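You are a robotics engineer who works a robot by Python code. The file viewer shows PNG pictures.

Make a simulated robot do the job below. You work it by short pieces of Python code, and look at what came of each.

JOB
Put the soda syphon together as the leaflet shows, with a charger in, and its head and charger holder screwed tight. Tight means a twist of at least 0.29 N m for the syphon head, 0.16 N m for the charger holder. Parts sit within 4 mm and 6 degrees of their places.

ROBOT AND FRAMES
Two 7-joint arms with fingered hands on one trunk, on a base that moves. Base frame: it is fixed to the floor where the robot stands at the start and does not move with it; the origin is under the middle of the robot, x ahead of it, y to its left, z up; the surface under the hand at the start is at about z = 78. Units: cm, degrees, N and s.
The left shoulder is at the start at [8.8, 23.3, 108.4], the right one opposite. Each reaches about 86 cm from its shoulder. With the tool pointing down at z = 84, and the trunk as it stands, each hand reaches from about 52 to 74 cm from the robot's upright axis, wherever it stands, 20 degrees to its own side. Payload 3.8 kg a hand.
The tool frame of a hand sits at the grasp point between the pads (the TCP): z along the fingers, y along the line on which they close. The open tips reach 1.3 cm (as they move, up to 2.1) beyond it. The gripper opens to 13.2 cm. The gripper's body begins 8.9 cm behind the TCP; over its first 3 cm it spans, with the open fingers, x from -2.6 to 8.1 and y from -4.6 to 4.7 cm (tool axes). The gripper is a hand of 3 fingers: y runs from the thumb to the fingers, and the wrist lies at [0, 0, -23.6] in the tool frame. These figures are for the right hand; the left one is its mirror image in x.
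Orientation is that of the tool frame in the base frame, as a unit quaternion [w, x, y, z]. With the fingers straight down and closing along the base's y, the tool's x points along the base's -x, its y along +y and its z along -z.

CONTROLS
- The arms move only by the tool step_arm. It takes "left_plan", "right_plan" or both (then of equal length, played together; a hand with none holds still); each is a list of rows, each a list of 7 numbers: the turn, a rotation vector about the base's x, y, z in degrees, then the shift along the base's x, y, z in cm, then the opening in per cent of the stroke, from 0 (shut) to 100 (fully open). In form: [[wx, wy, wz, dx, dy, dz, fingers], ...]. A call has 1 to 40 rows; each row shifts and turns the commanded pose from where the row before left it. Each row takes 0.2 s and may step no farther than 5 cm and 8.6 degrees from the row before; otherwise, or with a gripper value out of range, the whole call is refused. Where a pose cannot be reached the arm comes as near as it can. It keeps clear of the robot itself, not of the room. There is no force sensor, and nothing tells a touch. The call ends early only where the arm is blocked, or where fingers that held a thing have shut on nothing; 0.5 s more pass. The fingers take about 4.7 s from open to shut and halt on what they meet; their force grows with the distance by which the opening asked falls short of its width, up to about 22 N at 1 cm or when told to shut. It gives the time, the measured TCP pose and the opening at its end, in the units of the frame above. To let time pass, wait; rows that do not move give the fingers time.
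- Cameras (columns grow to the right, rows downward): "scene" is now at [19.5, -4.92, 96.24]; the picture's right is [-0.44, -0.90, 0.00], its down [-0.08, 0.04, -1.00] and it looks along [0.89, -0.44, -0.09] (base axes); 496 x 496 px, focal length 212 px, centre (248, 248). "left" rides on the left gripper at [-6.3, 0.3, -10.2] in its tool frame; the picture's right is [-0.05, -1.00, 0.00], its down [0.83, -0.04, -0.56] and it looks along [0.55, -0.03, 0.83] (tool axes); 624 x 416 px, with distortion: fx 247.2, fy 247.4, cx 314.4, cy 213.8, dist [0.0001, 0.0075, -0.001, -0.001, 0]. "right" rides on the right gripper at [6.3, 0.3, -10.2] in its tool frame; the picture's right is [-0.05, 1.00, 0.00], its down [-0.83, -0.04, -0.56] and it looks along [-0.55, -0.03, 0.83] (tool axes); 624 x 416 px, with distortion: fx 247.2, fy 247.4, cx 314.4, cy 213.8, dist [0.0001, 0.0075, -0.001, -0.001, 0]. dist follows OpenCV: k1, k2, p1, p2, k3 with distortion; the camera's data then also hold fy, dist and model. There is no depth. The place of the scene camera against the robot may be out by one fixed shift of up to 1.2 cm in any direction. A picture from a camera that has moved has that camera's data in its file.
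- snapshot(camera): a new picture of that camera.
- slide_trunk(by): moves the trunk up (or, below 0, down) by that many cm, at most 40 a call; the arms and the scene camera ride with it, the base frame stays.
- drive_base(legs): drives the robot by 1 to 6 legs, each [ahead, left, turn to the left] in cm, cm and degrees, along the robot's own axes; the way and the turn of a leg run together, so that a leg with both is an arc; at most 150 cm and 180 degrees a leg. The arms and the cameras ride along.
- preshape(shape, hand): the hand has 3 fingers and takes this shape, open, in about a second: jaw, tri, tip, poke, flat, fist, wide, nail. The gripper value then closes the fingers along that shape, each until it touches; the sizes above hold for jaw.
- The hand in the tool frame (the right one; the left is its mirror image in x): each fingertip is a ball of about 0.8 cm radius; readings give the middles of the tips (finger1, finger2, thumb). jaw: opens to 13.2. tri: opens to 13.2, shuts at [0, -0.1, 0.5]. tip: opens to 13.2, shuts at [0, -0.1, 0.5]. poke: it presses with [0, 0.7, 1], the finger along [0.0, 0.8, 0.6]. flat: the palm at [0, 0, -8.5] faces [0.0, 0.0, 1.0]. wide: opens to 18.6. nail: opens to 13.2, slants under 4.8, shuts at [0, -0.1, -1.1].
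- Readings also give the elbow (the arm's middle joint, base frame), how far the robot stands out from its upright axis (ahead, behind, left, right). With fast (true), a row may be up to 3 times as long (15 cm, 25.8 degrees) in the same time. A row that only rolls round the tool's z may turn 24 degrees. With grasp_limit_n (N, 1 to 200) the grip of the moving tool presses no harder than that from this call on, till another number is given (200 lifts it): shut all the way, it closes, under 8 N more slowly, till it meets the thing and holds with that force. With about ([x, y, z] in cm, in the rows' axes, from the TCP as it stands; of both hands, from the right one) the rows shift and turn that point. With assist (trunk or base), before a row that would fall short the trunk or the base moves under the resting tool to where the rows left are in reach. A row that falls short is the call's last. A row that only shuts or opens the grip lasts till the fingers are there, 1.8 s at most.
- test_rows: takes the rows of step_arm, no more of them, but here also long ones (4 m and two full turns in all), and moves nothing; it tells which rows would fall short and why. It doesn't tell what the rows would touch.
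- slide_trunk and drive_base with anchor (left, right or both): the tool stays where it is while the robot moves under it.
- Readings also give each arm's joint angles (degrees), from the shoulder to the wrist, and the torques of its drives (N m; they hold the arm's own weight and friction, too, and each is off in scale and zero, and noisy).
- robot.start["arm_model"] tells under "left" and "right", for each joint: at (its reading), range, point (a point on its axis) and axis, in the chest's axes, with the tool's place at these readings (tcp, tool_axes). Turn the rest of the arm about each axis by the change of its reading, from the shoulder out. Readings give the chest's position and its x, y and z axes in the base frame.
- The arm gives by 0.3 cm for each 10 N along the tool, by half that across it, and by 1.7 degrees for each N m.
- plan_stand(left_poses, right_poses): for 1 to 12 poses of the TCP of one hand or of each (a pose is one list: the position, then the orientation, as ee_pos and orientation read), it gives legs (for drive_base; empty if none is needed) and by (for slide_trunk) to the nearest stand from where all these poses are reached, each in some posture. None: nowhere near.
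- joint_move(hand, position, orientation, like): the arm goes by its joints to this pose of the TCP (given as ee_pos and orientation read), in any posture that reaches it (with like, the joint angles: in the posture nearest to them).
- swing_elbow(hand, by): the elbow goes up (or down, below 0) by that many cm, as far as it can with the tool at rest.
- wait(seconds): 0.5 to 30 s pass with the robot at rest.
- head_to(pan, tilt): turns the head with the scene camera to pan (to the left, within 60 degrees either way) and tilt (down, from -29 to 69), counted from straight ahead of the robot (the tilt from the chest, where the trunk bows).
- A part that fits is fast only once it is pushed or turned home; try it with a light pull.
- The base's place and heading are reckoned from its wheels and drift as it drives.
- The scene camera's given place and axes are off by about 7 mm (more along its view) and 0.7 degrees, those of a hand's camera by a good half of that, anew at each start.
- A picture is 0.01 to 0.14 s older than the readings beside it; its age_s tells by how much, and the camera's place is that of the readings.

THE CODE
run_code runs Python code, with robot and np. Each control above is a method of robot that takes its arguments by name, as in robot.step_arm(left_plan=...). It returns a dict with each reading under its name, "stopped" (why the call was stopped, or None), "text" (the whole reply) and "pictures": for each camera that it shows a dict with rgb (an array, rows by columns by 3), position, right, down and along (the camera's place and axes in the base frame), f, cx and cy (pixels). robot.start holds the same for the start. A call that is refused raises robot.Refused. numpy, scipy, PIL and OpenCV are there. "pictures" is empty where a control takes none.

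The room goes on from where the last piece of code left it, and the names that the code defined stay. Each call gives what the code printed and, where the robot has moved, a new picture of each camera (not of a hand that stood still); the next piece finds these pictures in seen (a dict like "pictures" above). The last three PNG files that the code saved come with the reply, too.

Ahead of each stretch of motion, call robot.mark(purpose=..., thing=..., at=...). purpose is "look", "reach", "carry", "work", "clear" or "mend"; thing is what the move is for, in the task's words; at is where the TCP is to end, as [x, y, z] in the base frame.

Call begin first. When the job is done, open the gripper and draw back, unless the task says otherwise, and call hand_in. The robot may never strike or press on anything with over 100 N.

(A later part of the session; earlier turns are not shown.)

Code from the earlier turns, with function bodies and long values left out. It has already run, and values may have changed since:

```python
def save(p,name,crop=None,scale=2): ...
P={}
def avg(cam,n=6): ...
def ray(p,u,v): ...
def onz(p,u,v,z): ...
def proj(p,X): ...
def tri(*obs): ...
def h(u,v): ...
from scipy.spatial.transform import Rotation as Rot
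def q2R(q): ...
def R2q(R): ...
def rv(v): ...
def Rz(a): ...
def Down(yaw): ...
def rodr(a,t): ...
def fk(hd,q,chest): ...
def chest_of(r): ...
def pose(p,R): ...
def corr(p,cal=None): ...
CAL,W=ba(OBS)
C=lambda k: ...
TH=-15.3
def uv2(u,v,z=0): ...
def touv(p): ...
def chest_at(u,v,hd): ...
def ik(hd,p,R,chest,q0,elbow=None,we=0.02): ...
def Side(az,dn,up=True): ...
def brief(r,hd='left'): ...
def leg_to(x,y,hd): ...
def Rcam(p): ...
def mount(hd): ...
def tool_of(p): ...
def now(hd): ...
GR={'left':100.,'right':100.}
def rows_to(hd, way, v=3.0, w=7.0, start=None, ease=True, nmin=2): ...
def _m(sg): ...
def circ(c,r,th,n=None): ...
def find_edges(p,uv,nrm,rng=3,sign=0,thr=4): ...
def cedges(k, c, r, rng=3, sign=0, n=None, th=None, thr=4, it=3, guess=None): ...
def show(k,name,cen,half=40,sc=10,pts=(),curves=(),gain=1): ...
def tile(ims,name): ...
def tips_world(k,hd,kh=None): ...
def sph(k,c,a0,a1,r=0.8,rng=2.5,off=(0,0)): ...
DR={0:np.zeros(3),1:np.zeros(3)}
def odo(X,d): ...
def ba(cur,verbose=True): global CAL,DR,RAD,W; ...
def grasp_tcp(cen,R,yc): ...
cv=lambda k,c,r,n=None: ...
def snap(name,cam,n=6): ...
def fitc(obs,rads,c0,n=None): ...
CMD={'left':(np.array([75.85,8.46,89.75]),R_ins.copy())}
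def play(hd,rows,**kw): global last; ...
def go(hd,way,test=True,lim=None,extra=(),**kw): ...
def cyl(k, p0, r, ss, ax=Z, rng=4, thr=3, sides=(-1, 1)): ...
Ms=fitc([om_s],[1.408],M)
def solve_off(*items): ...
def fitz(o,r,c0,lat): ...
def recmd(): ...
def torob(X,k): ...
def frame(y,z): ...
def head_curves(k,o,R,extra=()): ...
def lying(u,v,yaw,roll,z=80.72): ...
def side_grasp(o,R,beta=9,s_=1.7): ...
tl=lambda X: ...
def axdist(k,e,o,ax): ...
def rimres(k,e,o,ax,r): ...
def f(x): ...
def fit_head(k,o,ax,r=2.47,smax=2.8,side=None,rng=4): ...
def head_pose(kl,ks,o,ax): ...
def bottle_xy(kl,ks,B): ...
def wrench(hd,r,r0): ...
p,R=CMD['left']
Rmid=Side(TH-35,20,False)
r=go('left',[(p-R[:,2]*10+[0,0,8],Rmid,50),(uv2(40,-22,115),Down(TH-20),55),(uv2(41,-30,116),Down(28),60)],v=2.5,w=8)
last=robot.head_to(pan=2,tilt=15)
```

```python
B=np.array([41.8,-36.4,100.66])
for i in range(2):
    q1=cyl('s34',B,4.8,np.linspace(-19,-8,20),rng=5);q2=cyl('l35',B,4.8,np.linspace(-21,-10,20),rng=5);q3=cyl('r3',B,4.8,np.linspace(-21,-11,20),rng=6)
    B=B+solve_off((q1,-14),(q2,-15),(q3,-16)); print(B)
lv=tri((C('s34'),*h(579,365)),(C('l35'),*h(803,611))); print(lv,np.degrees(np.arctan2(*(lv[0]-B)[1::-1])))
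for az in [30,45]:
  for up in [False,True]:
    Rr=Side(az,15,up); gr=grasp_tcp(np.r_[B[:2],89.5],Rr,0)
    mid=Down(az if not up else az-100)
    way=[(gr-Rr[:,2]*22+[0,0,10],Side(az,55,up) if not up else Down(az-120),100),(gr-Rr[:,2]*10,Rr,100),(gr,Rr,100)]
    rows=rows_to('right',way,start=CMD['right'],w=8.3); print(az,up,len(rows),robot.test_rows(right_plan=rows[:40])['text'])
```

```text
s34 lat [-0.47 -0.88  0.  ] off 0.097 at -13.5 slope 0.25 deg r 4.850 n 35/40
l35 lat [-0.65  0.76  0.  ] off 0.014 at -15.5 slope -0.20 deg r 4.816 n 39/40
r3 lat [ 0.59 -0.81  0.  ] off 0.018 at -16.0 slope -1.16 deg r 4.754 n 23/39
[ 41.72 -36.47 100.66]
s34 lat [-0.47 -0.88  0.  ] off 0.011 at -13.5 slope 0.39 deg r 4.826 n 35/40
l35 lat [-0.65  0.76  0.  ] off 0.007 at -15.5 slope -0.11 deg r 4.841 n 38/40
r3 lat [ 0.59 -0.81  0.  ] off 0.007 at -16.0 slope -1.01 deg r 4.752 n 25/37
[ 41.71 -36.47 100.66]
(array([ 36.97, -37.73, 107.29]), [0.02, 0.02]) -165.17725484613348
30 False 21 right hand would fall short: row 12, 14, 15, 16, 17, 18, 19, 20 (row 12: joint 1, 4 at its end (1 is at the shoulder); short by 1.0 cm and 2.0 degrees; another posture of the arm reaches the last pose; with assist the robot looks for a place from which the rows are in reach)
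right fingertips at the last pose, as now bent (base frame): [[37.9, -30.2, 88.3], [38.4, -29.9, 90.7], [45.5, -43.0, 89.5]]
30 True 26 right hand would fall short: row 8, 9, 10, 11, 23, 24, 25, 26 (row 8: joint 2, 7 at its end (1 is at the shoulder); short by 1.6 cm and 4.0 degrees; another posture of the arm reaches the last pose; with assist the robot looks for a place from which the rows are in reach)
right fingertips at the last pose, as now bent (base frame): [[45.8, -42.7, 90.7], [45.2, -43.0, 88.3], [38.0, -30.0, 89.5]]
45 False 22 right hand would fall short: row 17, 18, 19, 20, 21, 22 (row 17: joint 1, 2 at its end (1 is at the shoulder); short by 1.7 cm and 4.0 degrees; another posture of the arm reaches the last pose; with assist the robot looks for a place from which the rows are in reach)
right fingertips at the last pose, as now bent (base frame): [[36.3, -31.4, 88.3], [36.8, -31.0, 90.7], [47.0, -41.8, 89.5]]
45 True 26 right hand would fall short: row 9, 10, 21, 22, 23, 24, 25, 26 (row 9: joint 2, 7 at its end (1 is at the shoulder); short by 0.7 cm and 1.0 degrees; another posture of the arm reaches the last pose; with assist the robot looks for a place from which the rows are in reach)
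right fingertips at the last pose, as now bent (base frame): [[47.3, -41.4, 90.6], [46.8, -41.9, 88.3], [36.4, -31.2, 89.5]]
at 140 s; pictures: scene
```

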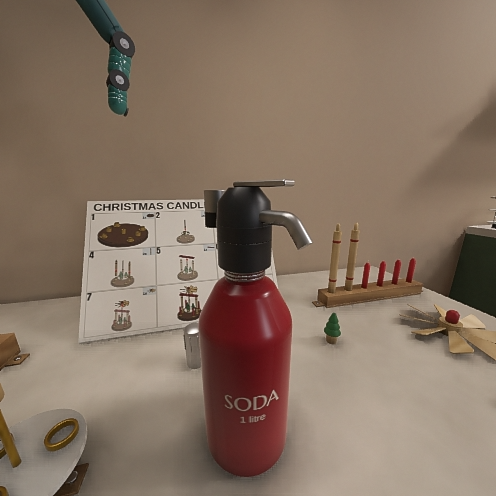

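```python
ch=chest_of(last); qr=np.array(last['right_joint angles'])
for az,up in [(45,False),(55,False),(45,True)]:
    Rr=Side(az,15,up); gr=grasp_tcp(np.r_[B[:2],89.5],Rr,0)
    for seed in [[20,50,-30,110,0,-50,-55],[20,50,-30,110,0,-50,125],[20,50,-30,110,-150,50,100],[40,70,40,110,-140,60,60]]:
        q,e,pts=ik('right',gr-Rr[:,2]*11+[0,0,3],Rr,ch,np.array(seed,float),elbow=uv2(12,-65,105))
        q2_,e2,pts2=ik('right',gr,Rr,ch,q)
        print(az,up,q.round(),round(e,2),touv(pts[3]).round(),'->',q2_.round(),round(e2,2))
for az in [45,55]:
  Rr=Side(az,15,False); gr=grasp_tcp(np.r_[B[:2],89.5],Rr,0)
  for mp,mr in [(uv2(36,-62,104),Side(az-30,70,False)),(uv2(42,-58,100),Side(az-20,65,False)),(uv2(42,-62,105),Side(az-30,45,False))]:
    rows=rows_to('right',[(mp,mr,100),(gr-Rr[:,2]*10,Rr,100),(gr,Rr,100)],start=CMD['right'],w=8.3); print(az,len(rows),robot.test_rows(right_plan=rows[:40])['text'].split('\n')[0])
```

```text
45 False [ 26.  69. -35. 122. -49.  28.  18.] 0.0 [  7. -68. 106.] -> [ 42.  54. -57. 112. -64.  15.  26.] 0.0
45 False [ 40.  78. -55. 122. 161. -20. 171.] 0.0 [ 10. -69. 111.] -> [ 52.  59. -71. 113. 156.  -8. 171.] 0.0
45 False [ 26.  69. -35. 122. -49.  28.  18.] 0.0 [  7. -68. 106.] -> [ 42.  54. -57. 112. -64.  15.  26.] 0.0
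45 False [ 26.  69. -35. 122. -49.  28.  18.] 0.0 [  7. -68. 106.] -> [ 42.  54. -57. 112. -64.  15.  26.] 0.0
55 False [  33.   65.  -36.  110.  136.  -45. -169.] 0.0 [ 11. -67. 105.] -> [  41.   50.  -50.  104.  124.  -34. -165.] 0.0
55 False [ 48.  74. -59. 110. 161. -36. 171.] 0.01 [ 13. -69. 111.] -> [ 55.  57. -71. 105. 156. -24. 171.] 0.0
55 False [ 33.  65. -36. 110. -44.  44.  11.] 0.0 [ 11. -67. 105.] -> [ 41.  50. -50. 104. -56.  34.  15.] 0.0
55 False [ 33.  65. -36. 110. -44.  44.  11.] 0.0 [ 11. -67. 105.] -> [ 41.  50. -50. 104. -56.  34.  15.] 0.0
45 True [ 26.  69. -35. 122. 131. -28.  18.] 0.0 [  7. -68. 106.] -> [ 42.  54. -57. 112. 116. -16.  27.] 0.0
45 True [ 26.  69. -35. 122. 131. -28.  18.] 0.0 [  7. -68. 106.] -> [ 42.  54. -57. 112. 116. -16.  27.] 0.0
45 True [ 40.  78. -55. 122. -19.  20. 171.] 0.0 [ 10. -69. 111.] -> [ 52.  59. -71. 113. -24.   8. 171.] 0.0
45 True [  59.   82.  -80.  123. -163.  -20.  -43.] 0.01 [ 13. -70. 116.] -> [  58.   60.  -79.  113. -163.   -8.  -47.] 0.0
45 23 every row is in reach
45 22 right hand would fall short: row 17, 18, 19, 20, 21, 22 (row 17: joint 1, 2 at its end (1 is at the shoulder); short by 2.1 cm and 4.0 degrees; another posture of the arm reaches the last pose; with assist the robot looks for a place from which the rows are in reach)
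45 24 every row is in reach
55 24 every row is in reach
55 23 right hand would fall short: row 17, 18, 19, 20, 21, 22, 23 (row 17: joint 1, 2 at its end (1 is at the shoulder); short by 1.3 cm and 2.0 degrees; another posture of the arm reaches the last pose; with assist the robot looks for a place from which the rows are in reach)
55 25 every row is in reach
at 140 s; pictures: scene
```

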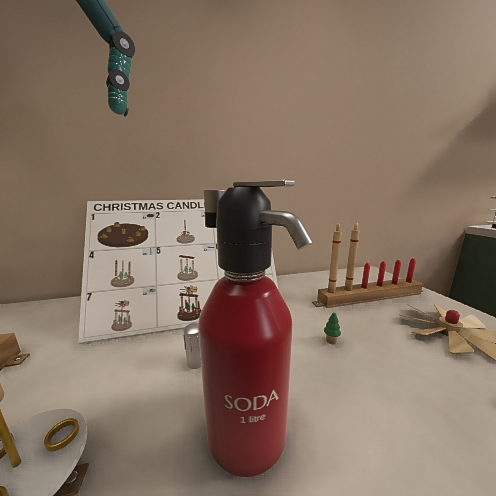

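```python
Rr=Side(55,15,False); gr=grasp_tcp(np.r_[B[:2],89.5],Rr,0); pre=gr-Rr[:,2]*13+[0,0,2]
q,e,pts=ik('right',pre,Rr,ch,np.array([33.,65,-36,110,-44,44,11]),elbow=uv2(12,-65,105))
path=[fk('right',qr+(q-qr)*t,ch) for t in np.linspace(0,1,9)]
for p_,R_,pts,_ in path: print(touv(p_),touv(pts[5]),touv(pts[3]))
robot.mark(purpose='reach',thing='syphon bottle',at=[float(v) for v in gr])
if min(np.linalg.norm(p_[0][:2]-B[:2]) for p_ in path)>12 and min(p_[0][2] for p_ in path)>92:
    try:
        last=robot.joint_move(hand='right',position=[float(v) for v in pre],orientation=R2q(Rr),like=[float(v) for v in q]); brief(last,'right')
        CMD['right']=(pre.copy(),Rr.copy()); print(np.array(last['right_ee_pos'])-pre,now('right')[0]-pre)
    except robot.Refused as ex: print(ex)
```

```text
[ 26.26 -63.82 116.49] [ 26.31 -63.81 140.13] [ -0.63 -67.68 127.74]
[ 27.82 -63.08 112.65] [ 26.17 -67.13 135.88] [ -1.64 -68.33 124.93]
[ 29.9  -61.55 109.  ] [ 26.47 -69.6  130.96] [ -1.99 -68.86 121.82]
[ 32.44 -59.21 105.7 ] [ 27.36 -70.96 125.57] [ -1.66 -69.24 118.55]
[ 35.31 -56.08 102.83] [ 28.87 -71.01 119.98] [ -0.62 -69.41 115.25]
[ 38.29 -52.17 100.41] [ 30.91 -69.66 114.5 ] [  1.1  -69.32 112.09]
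[ 41.16 -47.54  98.38] [ 33.28 -66.91 109.39] [  3.44 -68.95 109.21]
[ 43.65 -42.24  96.63] [ 35.68 -62.91 104.89] [  6.31 -68.27 106.71]
[ 45.48 -36.41  94.98] [ 37.77 -57.9  101.1 ] [  9.6  -67.27 104.72]
stopped None t 143.7 base [6.3, -16.05, -30.8] head [2.1, 14.9]
  right ee_pos [34.25, -47.14, 95.1]
  right orientation [0.54, -0.365, 0.704, 0.28]
  right finger_gap 13.19
  right fingertips [[1.16, 7.42, 0.45], [-1.21, 7.4, 0.49], [0.02, -7.46, 0.31]]
  right joint angles [30.4, 65.9, -33.7, 108.6, -41.4, 46.8, 8.3]
  right joint torques [9.98, 9.46, 6.36, 3.18, 0.68, -0.11, 0.09]
  right elbow [-8.52, -67.62, 104.33]
[-0.01 -0.02  0.12] [ 0.03  0.04 -0.03]
at 144 s; pictures: scene, right
```

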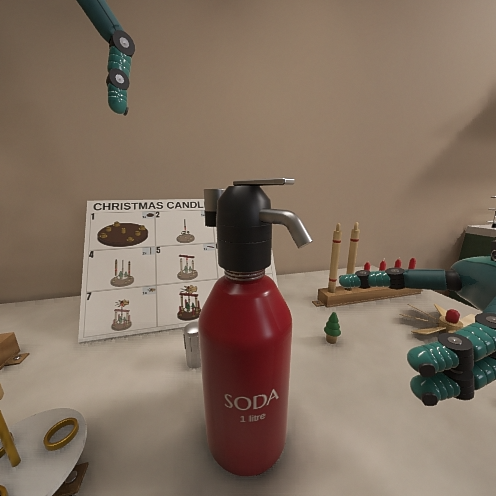

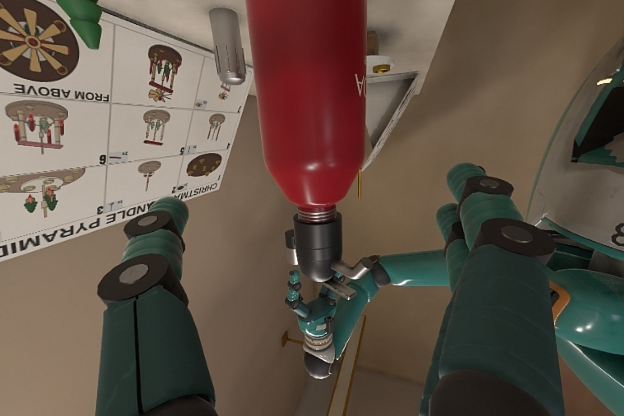

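```python
snap('r4','right');snap('s35','scene')
q4=cyl('r4',B,4.8,np.linspace(-19,-9,20),rng=8); print(q4['off'](-11))
def go2(wl,wr,**kw):
    global last
    a_=rows_to('left',wl,start=CMD['left'],**kw);b_=rows_to('right',wr,start=CMD['right'],**kw);n=max(len(a_),len(b_))
    a_=rows_to('left',wl,start=CMD['left'],nmin=n,**kw);b_=rows_to('right',wr,start=CMD['right'],nmin=n,**kw)
    t=robot.test_rows(left_plan=a_,right_plan=b_)['text']
    if 'fall short' in t: print(t); return None
    last=robot.step_arm(left_plan=a_,right_plan=b_)
    for hd,rows in [('left',a_),('right',b_)]:
        p,R=CMD[hd]
        for r_ in rows: p=p+r_[3:6];R=rv(r_[:3])@R
        CMD[hd]=(p,R);GR[hd]=rows[-1][6]; print(hd,'err',np.array(last[hd+'_ee_pos'])-p); brief(last,hd)
    return last
if abs(q4['off'](-11))<0.5:
    gr=grasp_tcp(np.r_[B[:2],89.5]+q4['lat']*q4['off'](-11)*0.5,Rr,-0.03)+Rr[:,2]*0.3
    go2([(np.r_[B[:2],110.5],Down(43),52)],[(gr-Rr[:,2]*7,Rr,100),(gr,Rr,100)],v=1.3)
    snap('r5','right');snap('s36','scene');snap('l36','left')
    save(P['l36'],'a.png',(200,60,430,260),5)
```

```text
r4 lat [ 0.81 -0.59  0.  ] off -0.171 at -14.0 slope 0.29 deg r 4.809 n 26/38
-0.155128010988606
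left err [ 0.06 -0.09  0.1 ]
stopped None t 147.4 base [6.3, -16.05, -30.8] head [2.1, 14.9]
  left ee_pos [41.77, -36.56, 110.6]
  left orientation [-0.002, -0.366, 0.93, 0.001]
  left finger_gap 6.98
  left fingertips [[-1.23, 4.3, 0.58], [1.26, 4.24, 0.5], [0.0, -4.46, 0.44]]
  left joint angles [117.6, 41.6, -77.2, 94.8, -67.1, 91.5, 62.6]
  left joint torques [10.58, 2.91, 5.46, -1.82, -0.19, 0.1, -0.26]
  left elbow [49.37, -7.9, 132.12]
right err [ 0.01 -0.06 -0.04]
stopped None t 147.4 base [6.3, -16.05, -30.8] head [2.1, 14.9]
  right ee_pos [41.55, -36.6, 89.5]
  right orientation [0.541, -0.364, 0.705, 0.279]
  right finger_gap 13.19
  right fingertips [[1.16, 7.42, 0.45], [-1.21, 7.4, 0.49], [0.02, -7.46, 0.31]]
  right joint angles [41.2, 49.7, -50.7, 104.6, -56.4, 32.5, 16.0]
  right joint torques [11.77, 5.63, 5.55, 4.12, 0.45, -0.27, 0.1]
  right elbow [-0.14, -64.8, 99.61]
at 147 s; pictures: scene, right, left, a.png
```

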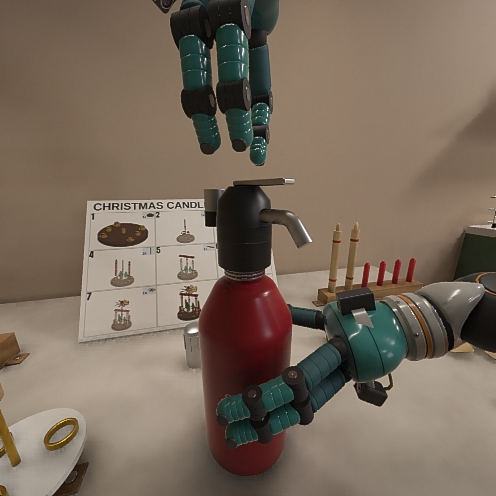

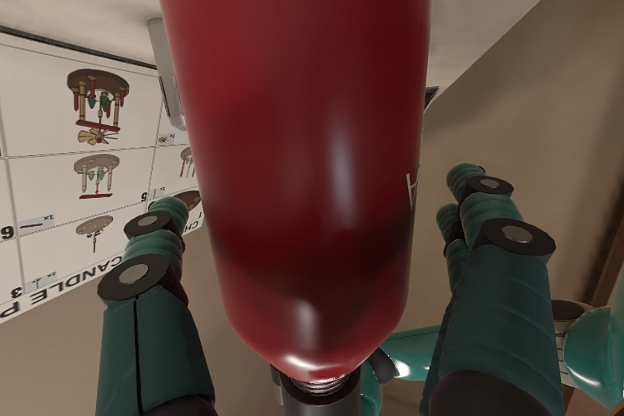

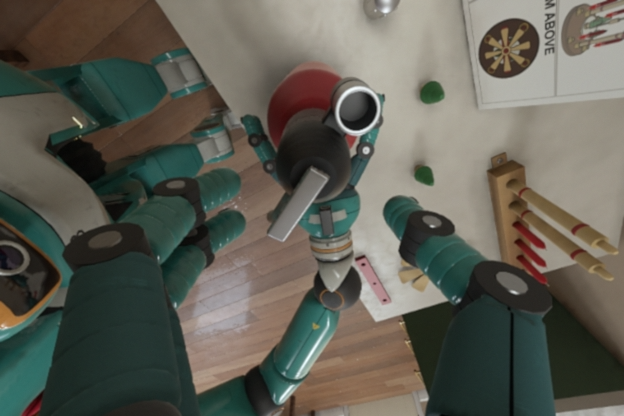

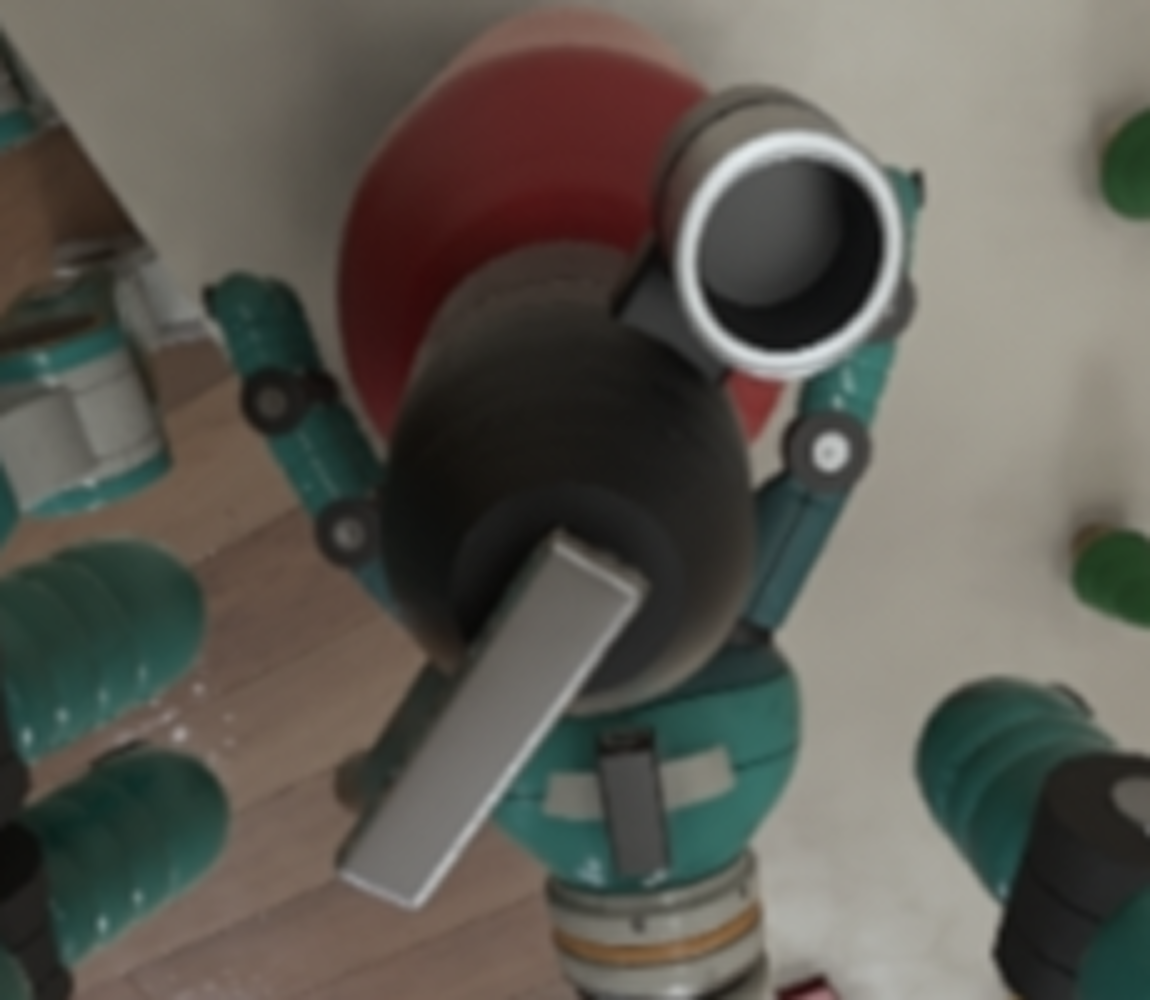

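```python
d=-Rr[:,1]*0.2
play('right',[[0,0,0,*map(float,d),92],[0,0,0,0,0,0,0]],grasp_limit_n=22); brief(last,'right')
snap('r6','right');snap('s37','scene');snap('l37','left')
qa=cyl('s36',B,2.45,np.linspace(-.8,2.3,14),rng=3);qb=cyl('s37',B,2.45,np.linspace(-.8,2.3,14),rng=3)
ql=cyl('l37',B,2.45,np.linspace(-.5,4.3,14),rng=3)
ob=cedges('l37',B+[0,0,4.6],2.38,rng=3,th=np.radians(43+np.r_[np.arange(65,140,4.),np.arange(185,290,4.)]),thr=3)
print(onz(C('l37'),*ob['cen'],105.26),tool_of(P['l37'])[0],tool_of(P['l36'])[0],CMD['left'][0])
tile([show('s37',None,(245,210),(60,80),5,[qb['e']],gain=1.3),show('l37',None,(314,160),(70,80),5,[ob['e'],ql['e']],gain=1.5)],'a.png')
```

```text
cmd [ 41.7  -36.65  89.54] err [-0.01  0.13 -0.06] rot err [ 0.11 -0.03 -0.16]
stopped None t 150.3 base [6.3, -16.05, -30.8] head [2.1, 14.9]
  right ee_pos [41.69, -36.52, 89.48]
  right orientation [0.541, -0.365, 0.704, 0.281]
  right finger_gap 8.84
  right fingertips [[1.28, 5.31, 0.57], [-1.27, 5.22, 0.54], [0.03, -5.38, 0.42]]
  right joint angles [41.4, 49.5, -50.6, 104.3, -56.3, 32.8, 15.9]
  right joint torques [11.62, 6.25, 6.28, 3.94, 0.43, -0.51, 0.1]
  right elbow [0.5, -64.82, 99.74]
s36 lat [-0.47 -0.88  0.  ] off -0.017 at 0.8 slope 0.39 deg r 2.562 n 26/26
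s37 lat [-0.47 -0.88  0.  ] off -0.010 at 0.8 slope 0.40 deg r 2.562 n 25/26
l37 lat [-0.7   0.71  0.  ] off 0.130 at 1.9 slope -4.92 deg r 2.397 n 7/9
l37 shift [0.62 1.9 ] r 2.475 n 42 rms 0.18
[ 41.65 -36.6  105.26] [ 41.76 -36.49 110.51] [ 41.77 -36.52 110.55] [ 41.71 -36.47 110.5 ]
at 150 s; pictures: scene, right, a.png
```

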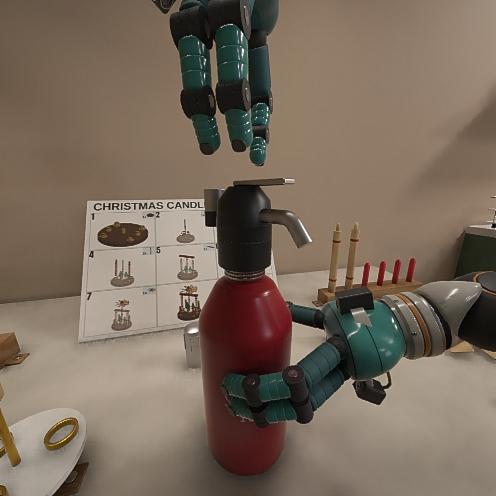

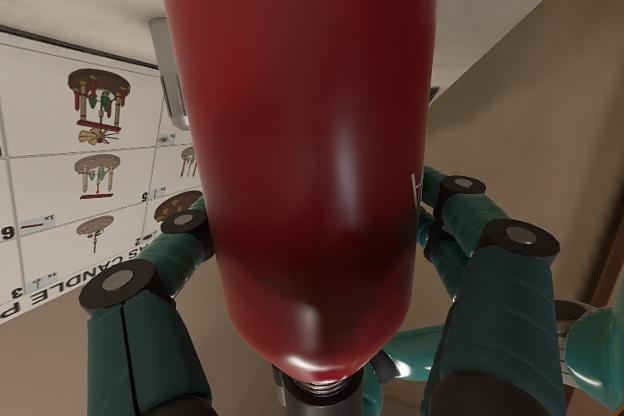

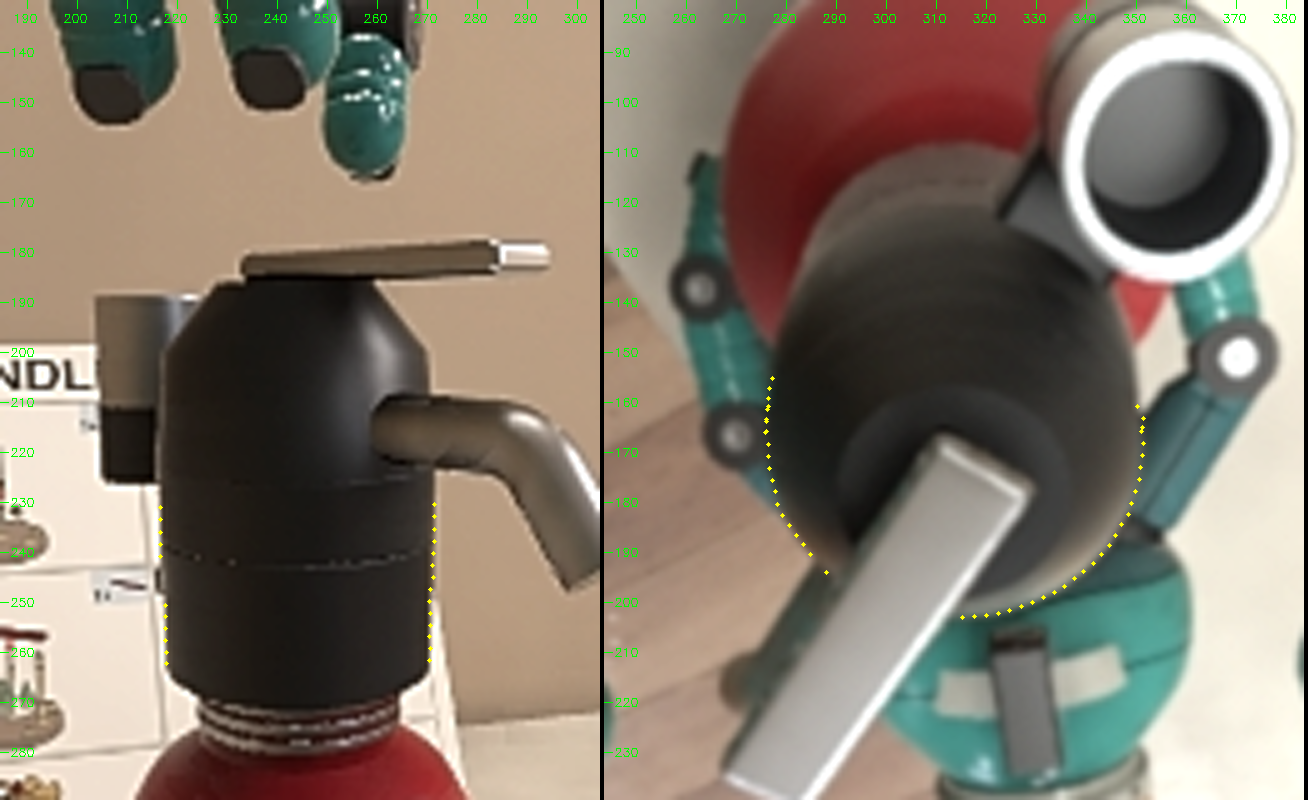

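```python
A=np.array([41.66,-36.50,0]); YC=0.09
def on_axis(z,yaw,A_=None,yc=None):
    R=Down(yaw); return np.r_[(A if A_ is None else A_)[:2],z]-R@np.array([0,YC if yc is None else yc,0]),R
robot.mark(purpose='reach',thing='syphon head',at=[41.7,-36.5,104])
p,R=on_axis(104.0,43)
r=go('left',[(p+[0,0,4],R,None),(p,R,None)],v=0.9)
snap('s38','scene');snap('l38','left')
free=last
tile([show('s38',None,(245,210),(60,80),5,gain=1.3),show('l38',None,(314,215),(110,110),4,gain=1.5,curves=[cv('l38',np.r_[A[:2],105.3],2.45)])],'a.png')
```

```text
cmd [ 41.72 -36.57 104.  ] err [-0.05 -0.   -0.17] rot err [ 0.02  0.26 -0.04]
stopped None t 152.7 base [6.3, -16.05, -30.8] head [2.1, 14.9]
  left ee_pos [41.67, -36.57, 103.83]
  left orientation [-0.002, -0.366, 0.93, 0.001]
  left finger_gap 6.98
  left fingertips [[-1.23, 4.3, 0.58], [1.26, 4.24, 0.5], [0.0, -4.46, 0.44]]
  left joint angles [112.1, 40.6, -80.4, 99.1, -73.0, 85.6, 65.0]
  left joint torques [10.45, 2.87, 5.59, -0.82, -0.22, 0.0, -0.19]
  left elbow [50.24, -8.07, 128.89]
at 153 s; pictures: scene, left, a.png
```

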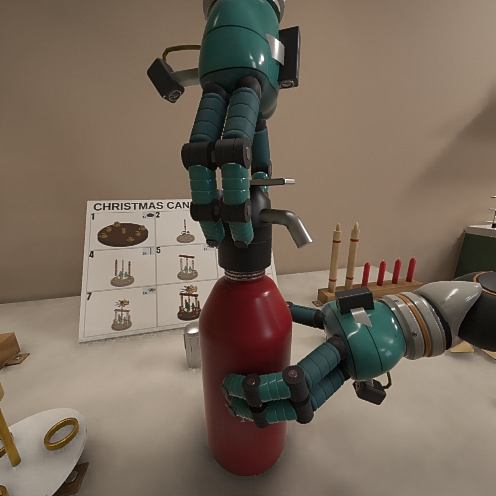

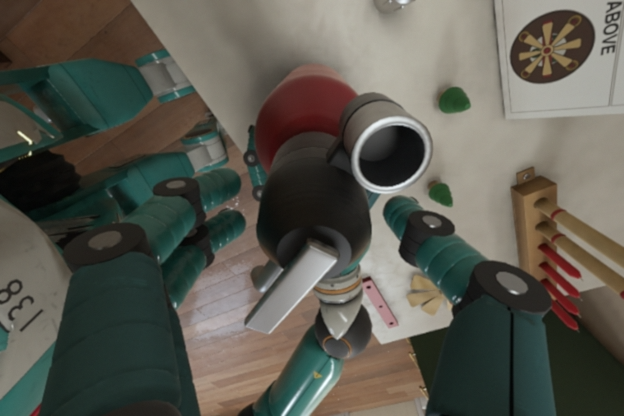

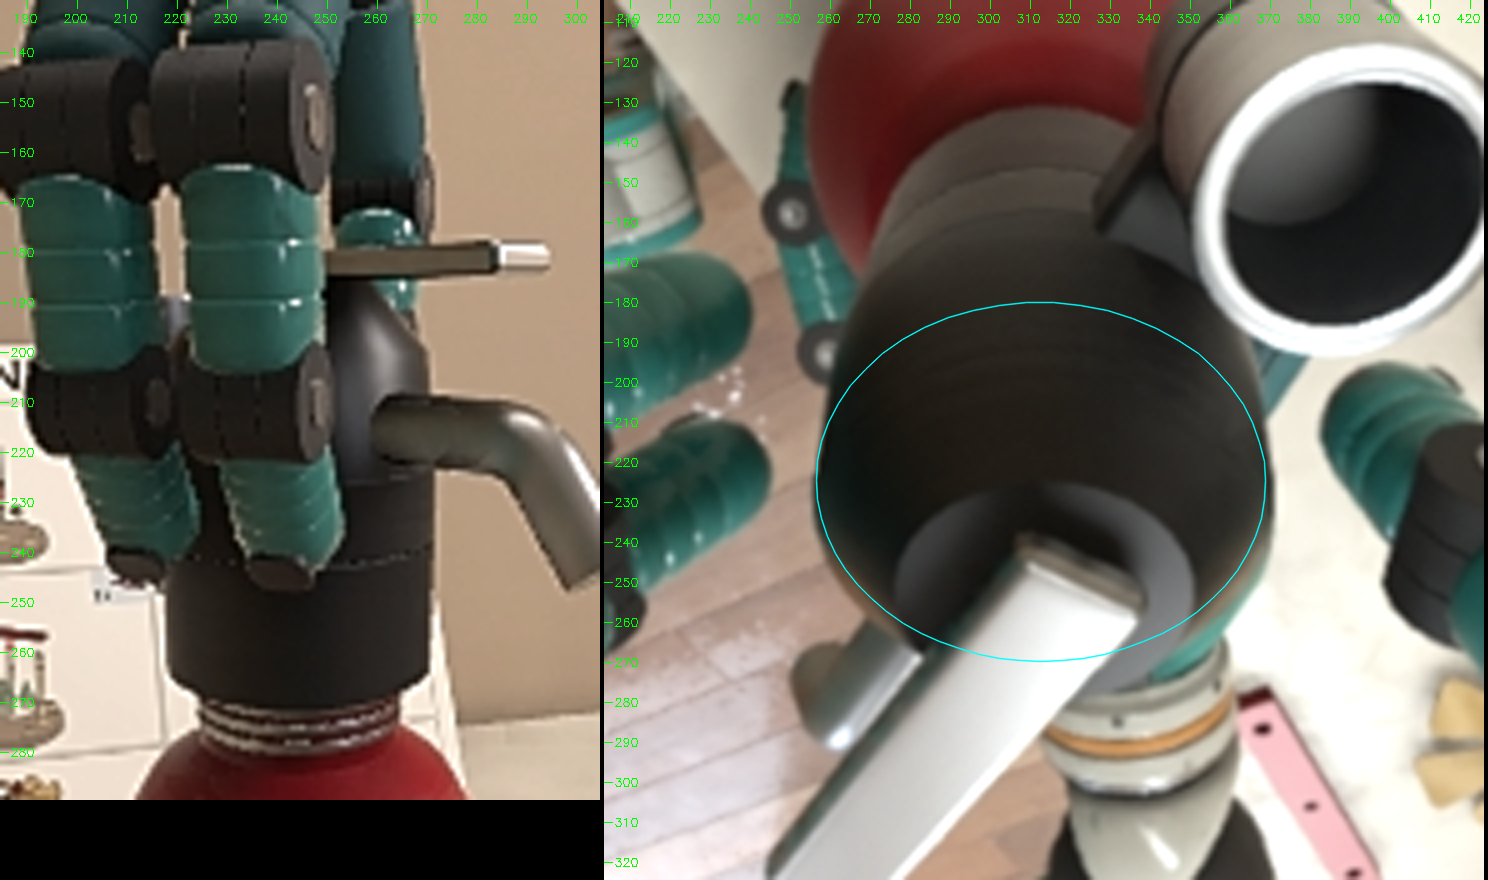

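```python
ob=cedges('l38',np.r_[A[:2],105.3],2.5,rng=3,th=np.radians(43+np.r_[np.arange(75,130,4.),np.arange(215,280,4.)]),thr=3)
p38,R38=tool_of(P['l38']); loc=R38.T@(fitc([ob],[2.5],np.r_[A[:2],105.3])-p38); print('head axis in tool',loc)
A=A+CMD['left'][1][:,1]*(loc[1]-YC)*0.8; A[2]=0; print(A)
YAW=43.;ZZ=104.0
p,R=on_axis(ZZ,YAW)
play('left',[[0,0,0,*map(float,p-CMD['left'][0]),48],[0,0,0,0,0,0,0]],grasp_limit_n=14); brief(last); print(wrench('left',last,free))
snap('l39','left')
def turn(deg,pitch=0.35,step=12.,dz=0.,A_=None,yc=None,grip=None,**kw):
    global YAW,ZZ
    n=max(1,int(np.ceil(abs(deg)/step))); wt=np.ones(n+(2 if n>=4 else 0))
    if n>=4: wt[0]=wt[-1]=.35;wt[1]=wt[-2]=.7
    fr=np.cumsum(wt)/wt.sum(); rows=[]; p0,R0=CMD['left']
    for f_ in fr:
        p,R=on_axis(ZZ+f_*(deg/360*pitch+dz),YAW+f_*deg,A_,yc)
        rows.append([float(v) for v in np.r_[np.degrees(Rot.from_matrix(R@R0.T).as_rotvec()),p-p0,GR['left'] if grip is None else grip]]); p0,R0=p,R
    r=play('left',rows,**kw); YAW+=deg; ZZ+=deg/360*pitch+dz
    print('yaw',YAW,'j7',r['left_joint angles'][6],'tq',r['left_joint torques'],'F',wrench('left',r,free)[:3],'gap',r['left_finger_gap'],'R tq',r['right_joint torques'][4:])
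    return r
robot.mark(purpose='work',thing='syphon head',at=[41.7,-36.5,103.5])
turn(-8,dz=-0.12)
turn(-100)
snap('s39','scene');snap('l40','left')
tile([show('s39',None,(245,230),(60,60),6,gain=1.3),show('l39',None,(330,215),(110,120),2,gain=1.5),show('l40',None,(330,215),(110,120),2,gain=1.5)],'a.png')
```

```text
l38 shift [-1.61  4.52] r 2.416 n 21 rms 0.25
head axis in tool [ 0.48  0.07 -1.11]
[ 41.67 -36.51   0.  ]
cmd [ 41.73 -36.58 104.  ] err [ 0.06 -0.07 -0.08] rot err [ 0.06  0.15 -0.18]
stopped None t 154.6 base [6.3, -16.05, -30.8] head [2.1, 14.9]
  left ee_pos [41.79, -36.65, 103.92]
  left orientation [-0.001, -0.365, 0.931, 0.001]
  left finger_gap 4.5
  left fingertips [[-1.2, 3.01, 0.45], [1.21, 2.91, 0.51], [-0.06, -3.06, 0.41]]
  left joint angles [112.1, 40.5, -80.4, 98.9, -73.0, 85.6, 64.8]
  left joint torques [10.73, 3.02, 5.96, -0.99, -0.07, 0.28, -0.19]
  left elbow [50.24, -8.07, 128.89]
[-0.04  0.77  1.63  0.13  0.03 -0.  ]
cmd [ 41.72 -36.59 103.87] err [ 0.05 -0.06  0.01] rot err [0.07 0.14 0.02]
yaw 35.0 j7 56.8 tq [9.86, 2.53, 5.23, -1.3, -0.2, 0.17, -0.29] F [ 0.73 -0.43 -0.79] gap 4.46 R tq [0.58, -0.28, 0.02]
cmd [ 41.59 -36.55 103.77] err [-0.02 -0.04  0.06] rot err [ 0.13 -0.22  0.16]
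yaw -65.0 j7 -40.7 tq [10.01, 1.9, 5.73, -0.26, -0.32, -0.65, -0.32] F [-1.11 -1.92 -1.97] gap 4.46 R tq [0.44, -0.11, 0.05]
at 158 s; pictures: scene, left, a.png
```

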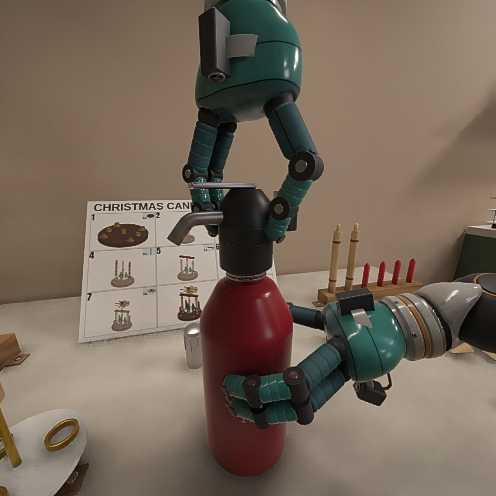

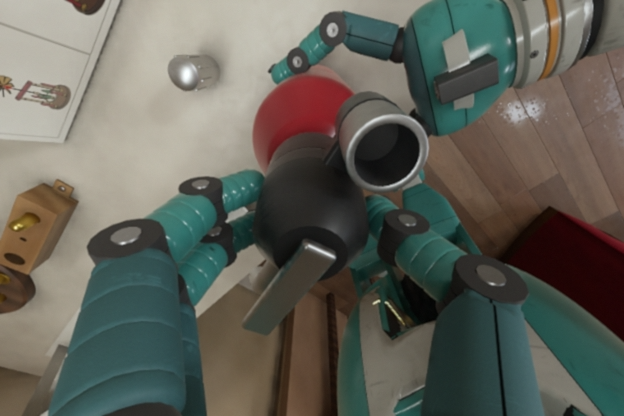

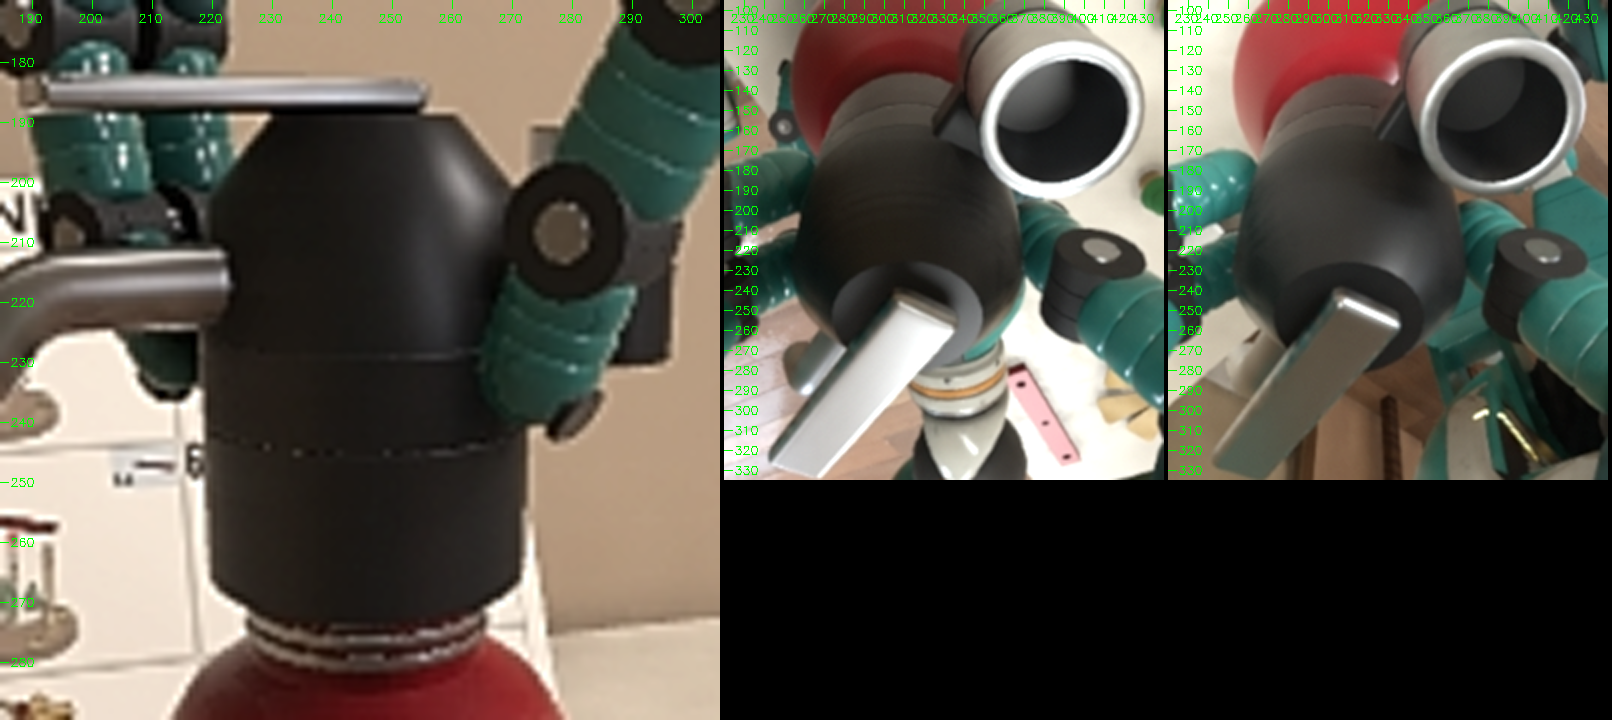

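```python
turn(-125)
snap('s40','scene');snap('l41','left')
tile([show('s38',None,(245,250),(45,45),6,gain=1.3),show('s40',None,(245,250),(45,45),6,gain=1.3),show('l41',None,(330,215),(110,120),2,gain=1.5)],'a.png')
print([l for l in last['text'].split('\n') if 'allow' in l])
```

```text
cmd [ 41.69 -36.42 103.65] err [ 0.07 -0.07  0.06] rot err [0.   0.   0.24]
yaw -190.0 j7 -165.1 tq [9.86, 1.94, 5.36, 2.0, 0.37, -0.55, -0.34] F [-4.44  2.25 -2.42] gap 4.46 R tq [0.55, -0.52, 0.13]
["left joints allow a turn about the tool's z of: [0.0, -360.0]"]
at 161 s; pictures: scene, left, a.png
```

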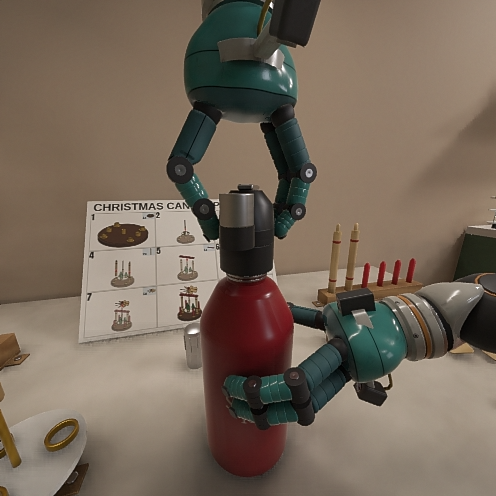

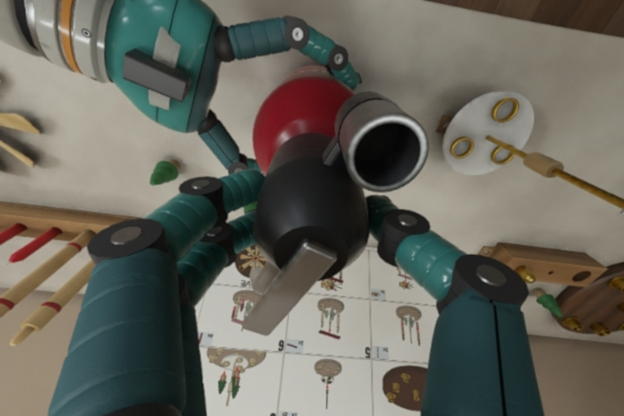

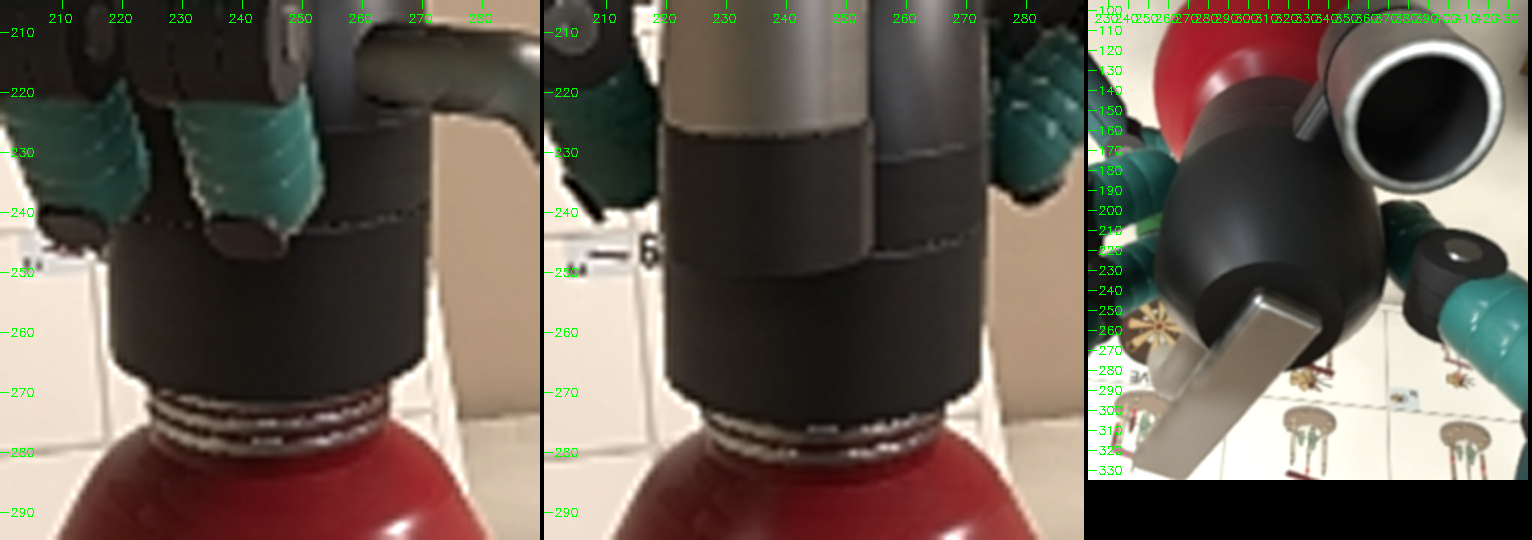

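```python
def rewind(yaw_new,lift,opening,A_=None,yc=None,z_new=None):
    global YAW,ZZ,free
    play('left',[[0,0,0,0,0,0,opening]])
    z_new=ZZ if z_new is None else z_new
    poses=[]
    if lift>0: poses+=[on_axis(ZZ+lift*f_,YAW,A_,yc) for f_ in [.1,.35,.65,.9,1]]
    d=yaw_new-YAW; n=int(np.ceil(d/22)); wt=np.ones(n+2); wt[0]=wt[-1]=.35;wt[1]=wt[-2]=.7
    poses+=[on_axis(ZZ+lift,YAW+d*f_,A_,yc) for f_ in np.cumsum(wt)/wt.sum()]
    if lift>0: poses+=[on_axis(z_new+(ZZ+lift-z_new)*f_,yaw_new,A_,yc) for f_ in [.92,.76,.58,.4,.22,.08,0]]
    rows=[];p0,R0=CMD['left']
    for p,R in poses:
        rows.append([float(v) for v in np.r_[np.degrees(Rot.from_matrix(R@R0.T).as_rotvec()),p-p0,opening]]);p0,R0=p,R
    r=play('left',rows); YAW=yaw_new; ZZ=z_new; free=r; brief(r); return r
r=rewind(141,5.2,52,z_new=103.7)
snap('s41','scene');snap('l42','left')
qb=cyl('s41',B,2.5,np.linspace(-1,.3,8),rng=3);qb=cyl('s41',B,4.8,np.linspace(-9.5,-7.5,8),rng=3);qb=cyl('s38',B,4.8,np.linspace(-9.5,-7.5,8),rng=3)
tile([show('s41',None,(245,220),(65,65),5,gain=1.3),show('l42',None,(314,205),(110,110),3,gain=1.5,curves=[cv('l42',np.r_[A[:2],105.05],2.5)])],'a.png')
```

```text
cmd [ 41.69 -36.42 103.65] err [ 0.01  0.   -0.18] rot err [0.   0.   0.24]
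cmd [ 41.73 -36.44 103.7 ] err [-0.12 -0.06 -0.09] rot err [ 0.22 -0.08 -0.15]
stopped None t 168.2 base [6.3, -16.05, -30.8] head [2.1, 14.9]
  left ee_pos [41.61, -36.5, 103.61]
  left orientation [-0.002, 0.942, -0.335, 0.0]
  left finger_gap 6.8
  left fingertips [[-1.14, 4.24, 0.43], [1.24, 4.21, 0.44], [-0.1, -4.27, 0.39]]
  left joint angles [129.2, 39.7, -104.0, 99.2, -58.0, 68.3, 155.3]
  left joint torques [10.02, 2.94, 4.48, -3.27, -0.23, 0.02, -0.19]
  left elbow [45.99, -8.85, 136.84]
s41 lat [-0.47 -0.88  0.  ] off 0.049 at -0.3 slope -1.05 deg r 2.561 n 16/16
s41 lat [-0.47 -0.88  0.  ] off 0.076 at -8.5 slope -0.65 deg r 4.830 n 13/16
s38 lat [-0.47 -0.88  0.  ] off 0.027 at -8.5 slope -1.39 deg r 4.816 n 13/16
at 168 s; pictures: scene, left, a.png
```

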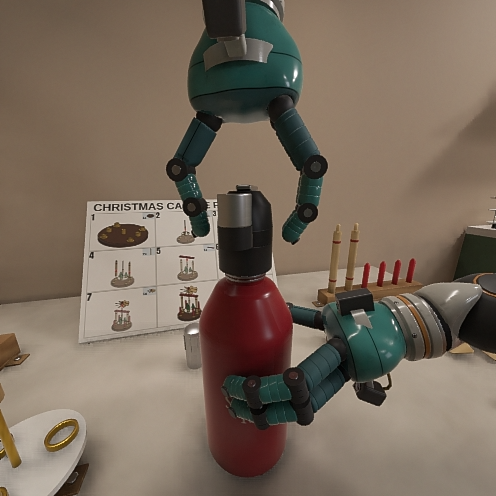

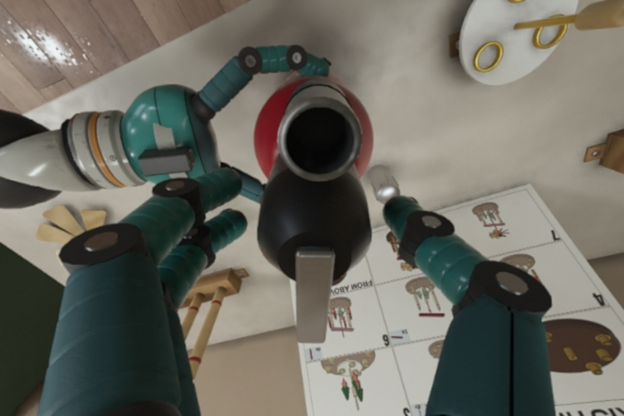

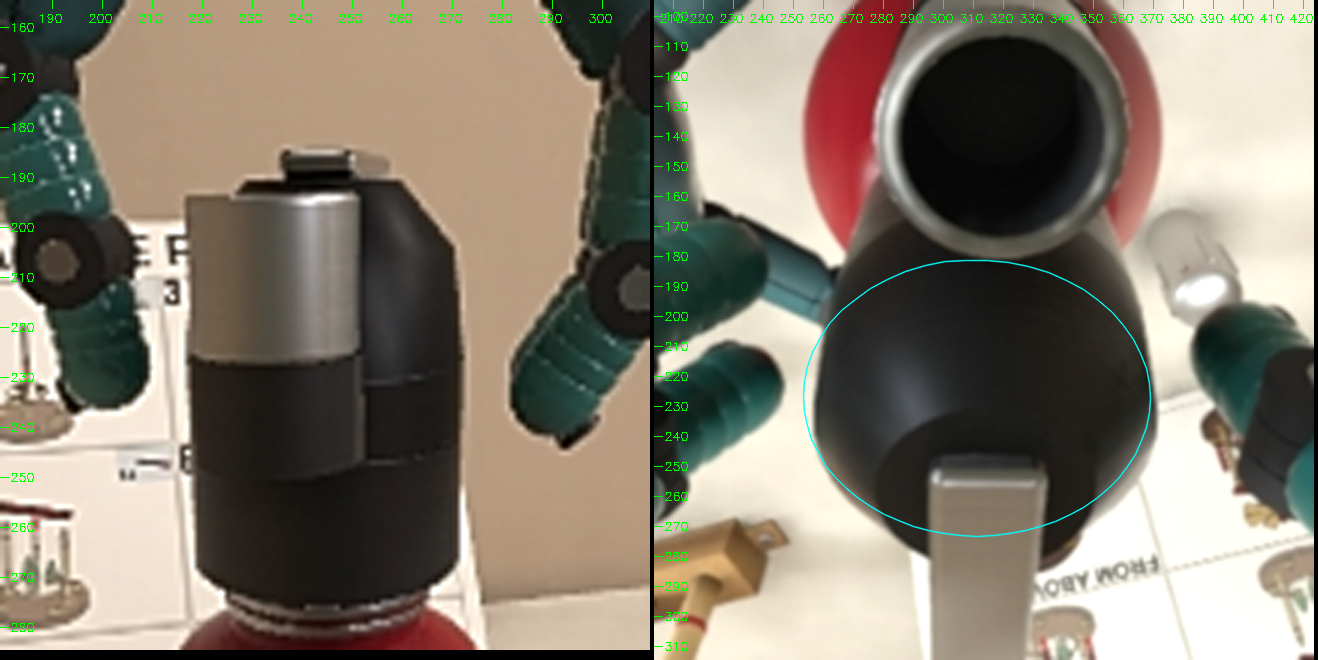

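```python
A=A+np.array([0.11,0.03,0])
def regrip(lim,A_=None,yc=None):
    p,R=on_axis(ZZ,YAW,A_,yc)
    r=play('left',[[0,0,0,*map(float,p-CMD['left'][0]),GR['left']-4],[0,0,0,0,0,0,0]],grasp_limit_n=lim); print('gap',r['left_finger_gap'],r['left_fingertips'],r['left_joint torques'])
regrip(14); snap('l43','left')
for d in [-110,-110,-108]:
    r=turn(d,pitch=0.38)
    if r['stopped'] or r['left_joint torques'][6]<-0.48: break
snap('s42','scene');snap('l44','left')
tile([show('s42',None,(245,235),(60,60),5,gain=1.3),show('l43',None,(320,215),(100,130),2,gain=1.5),show('l44',None,(320,215),(100,130),2,gain=1.5)],'a.png')
```

```text
cmd [ 41.84 -36.41 103.7 ] err [ 0.02 -0.04  0.02] rot err [ 0.11 -0.04 -0.15]
gap 4.38 [[-1.23, 2.97, 0.49], [1.2, 3.01, 0.49], [-0.05, -3.14, 0.42]] [10.26, 2.78, 4.89, -3.2, -0.05, 0.02, -0.18]
cmd [ 41.83 -36.56 103.58] err [-0.11 -0.03  0.02] rot err [-0.14  0.08 -0.04]
yaw 31 j7 50.9 tq [10.35, 3.02, 5.49, -2.06, -0.47, 0.29, -0.3] F [-1.29  1.71  1.53] gap 4.4 R tq [0.64, -0.3, 0.03]
cmd [ 41.69 -36.5  103.47] err [-0.02  0.06  0.04] rot err [0.23 0.1  0.28]
yaw -79 j7 -55.8 tq [11.09, 2.89, 6.16, -1.17, -0.47, -0.03, -0.29] F [-2.65  1.79  2.52] gap 4.4 R tq [0.58, -0.17, 0.03]
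cmd [ 41.79 -36.39 103.35] err [ 0.03 -0.04 -0.04] rot err [-0.01 -0.11 -0.11]
yaw -187 j7 -162.9 tq [10.59, 2.36, 6.13, -0.12, -0.03, 0.06, -0.31] F [-4.46  3.54  2.2 ] gap 4.4 R tq [0.52, -0.34, 0.07]
at 178 s; pictures: scene, left, a.png
```

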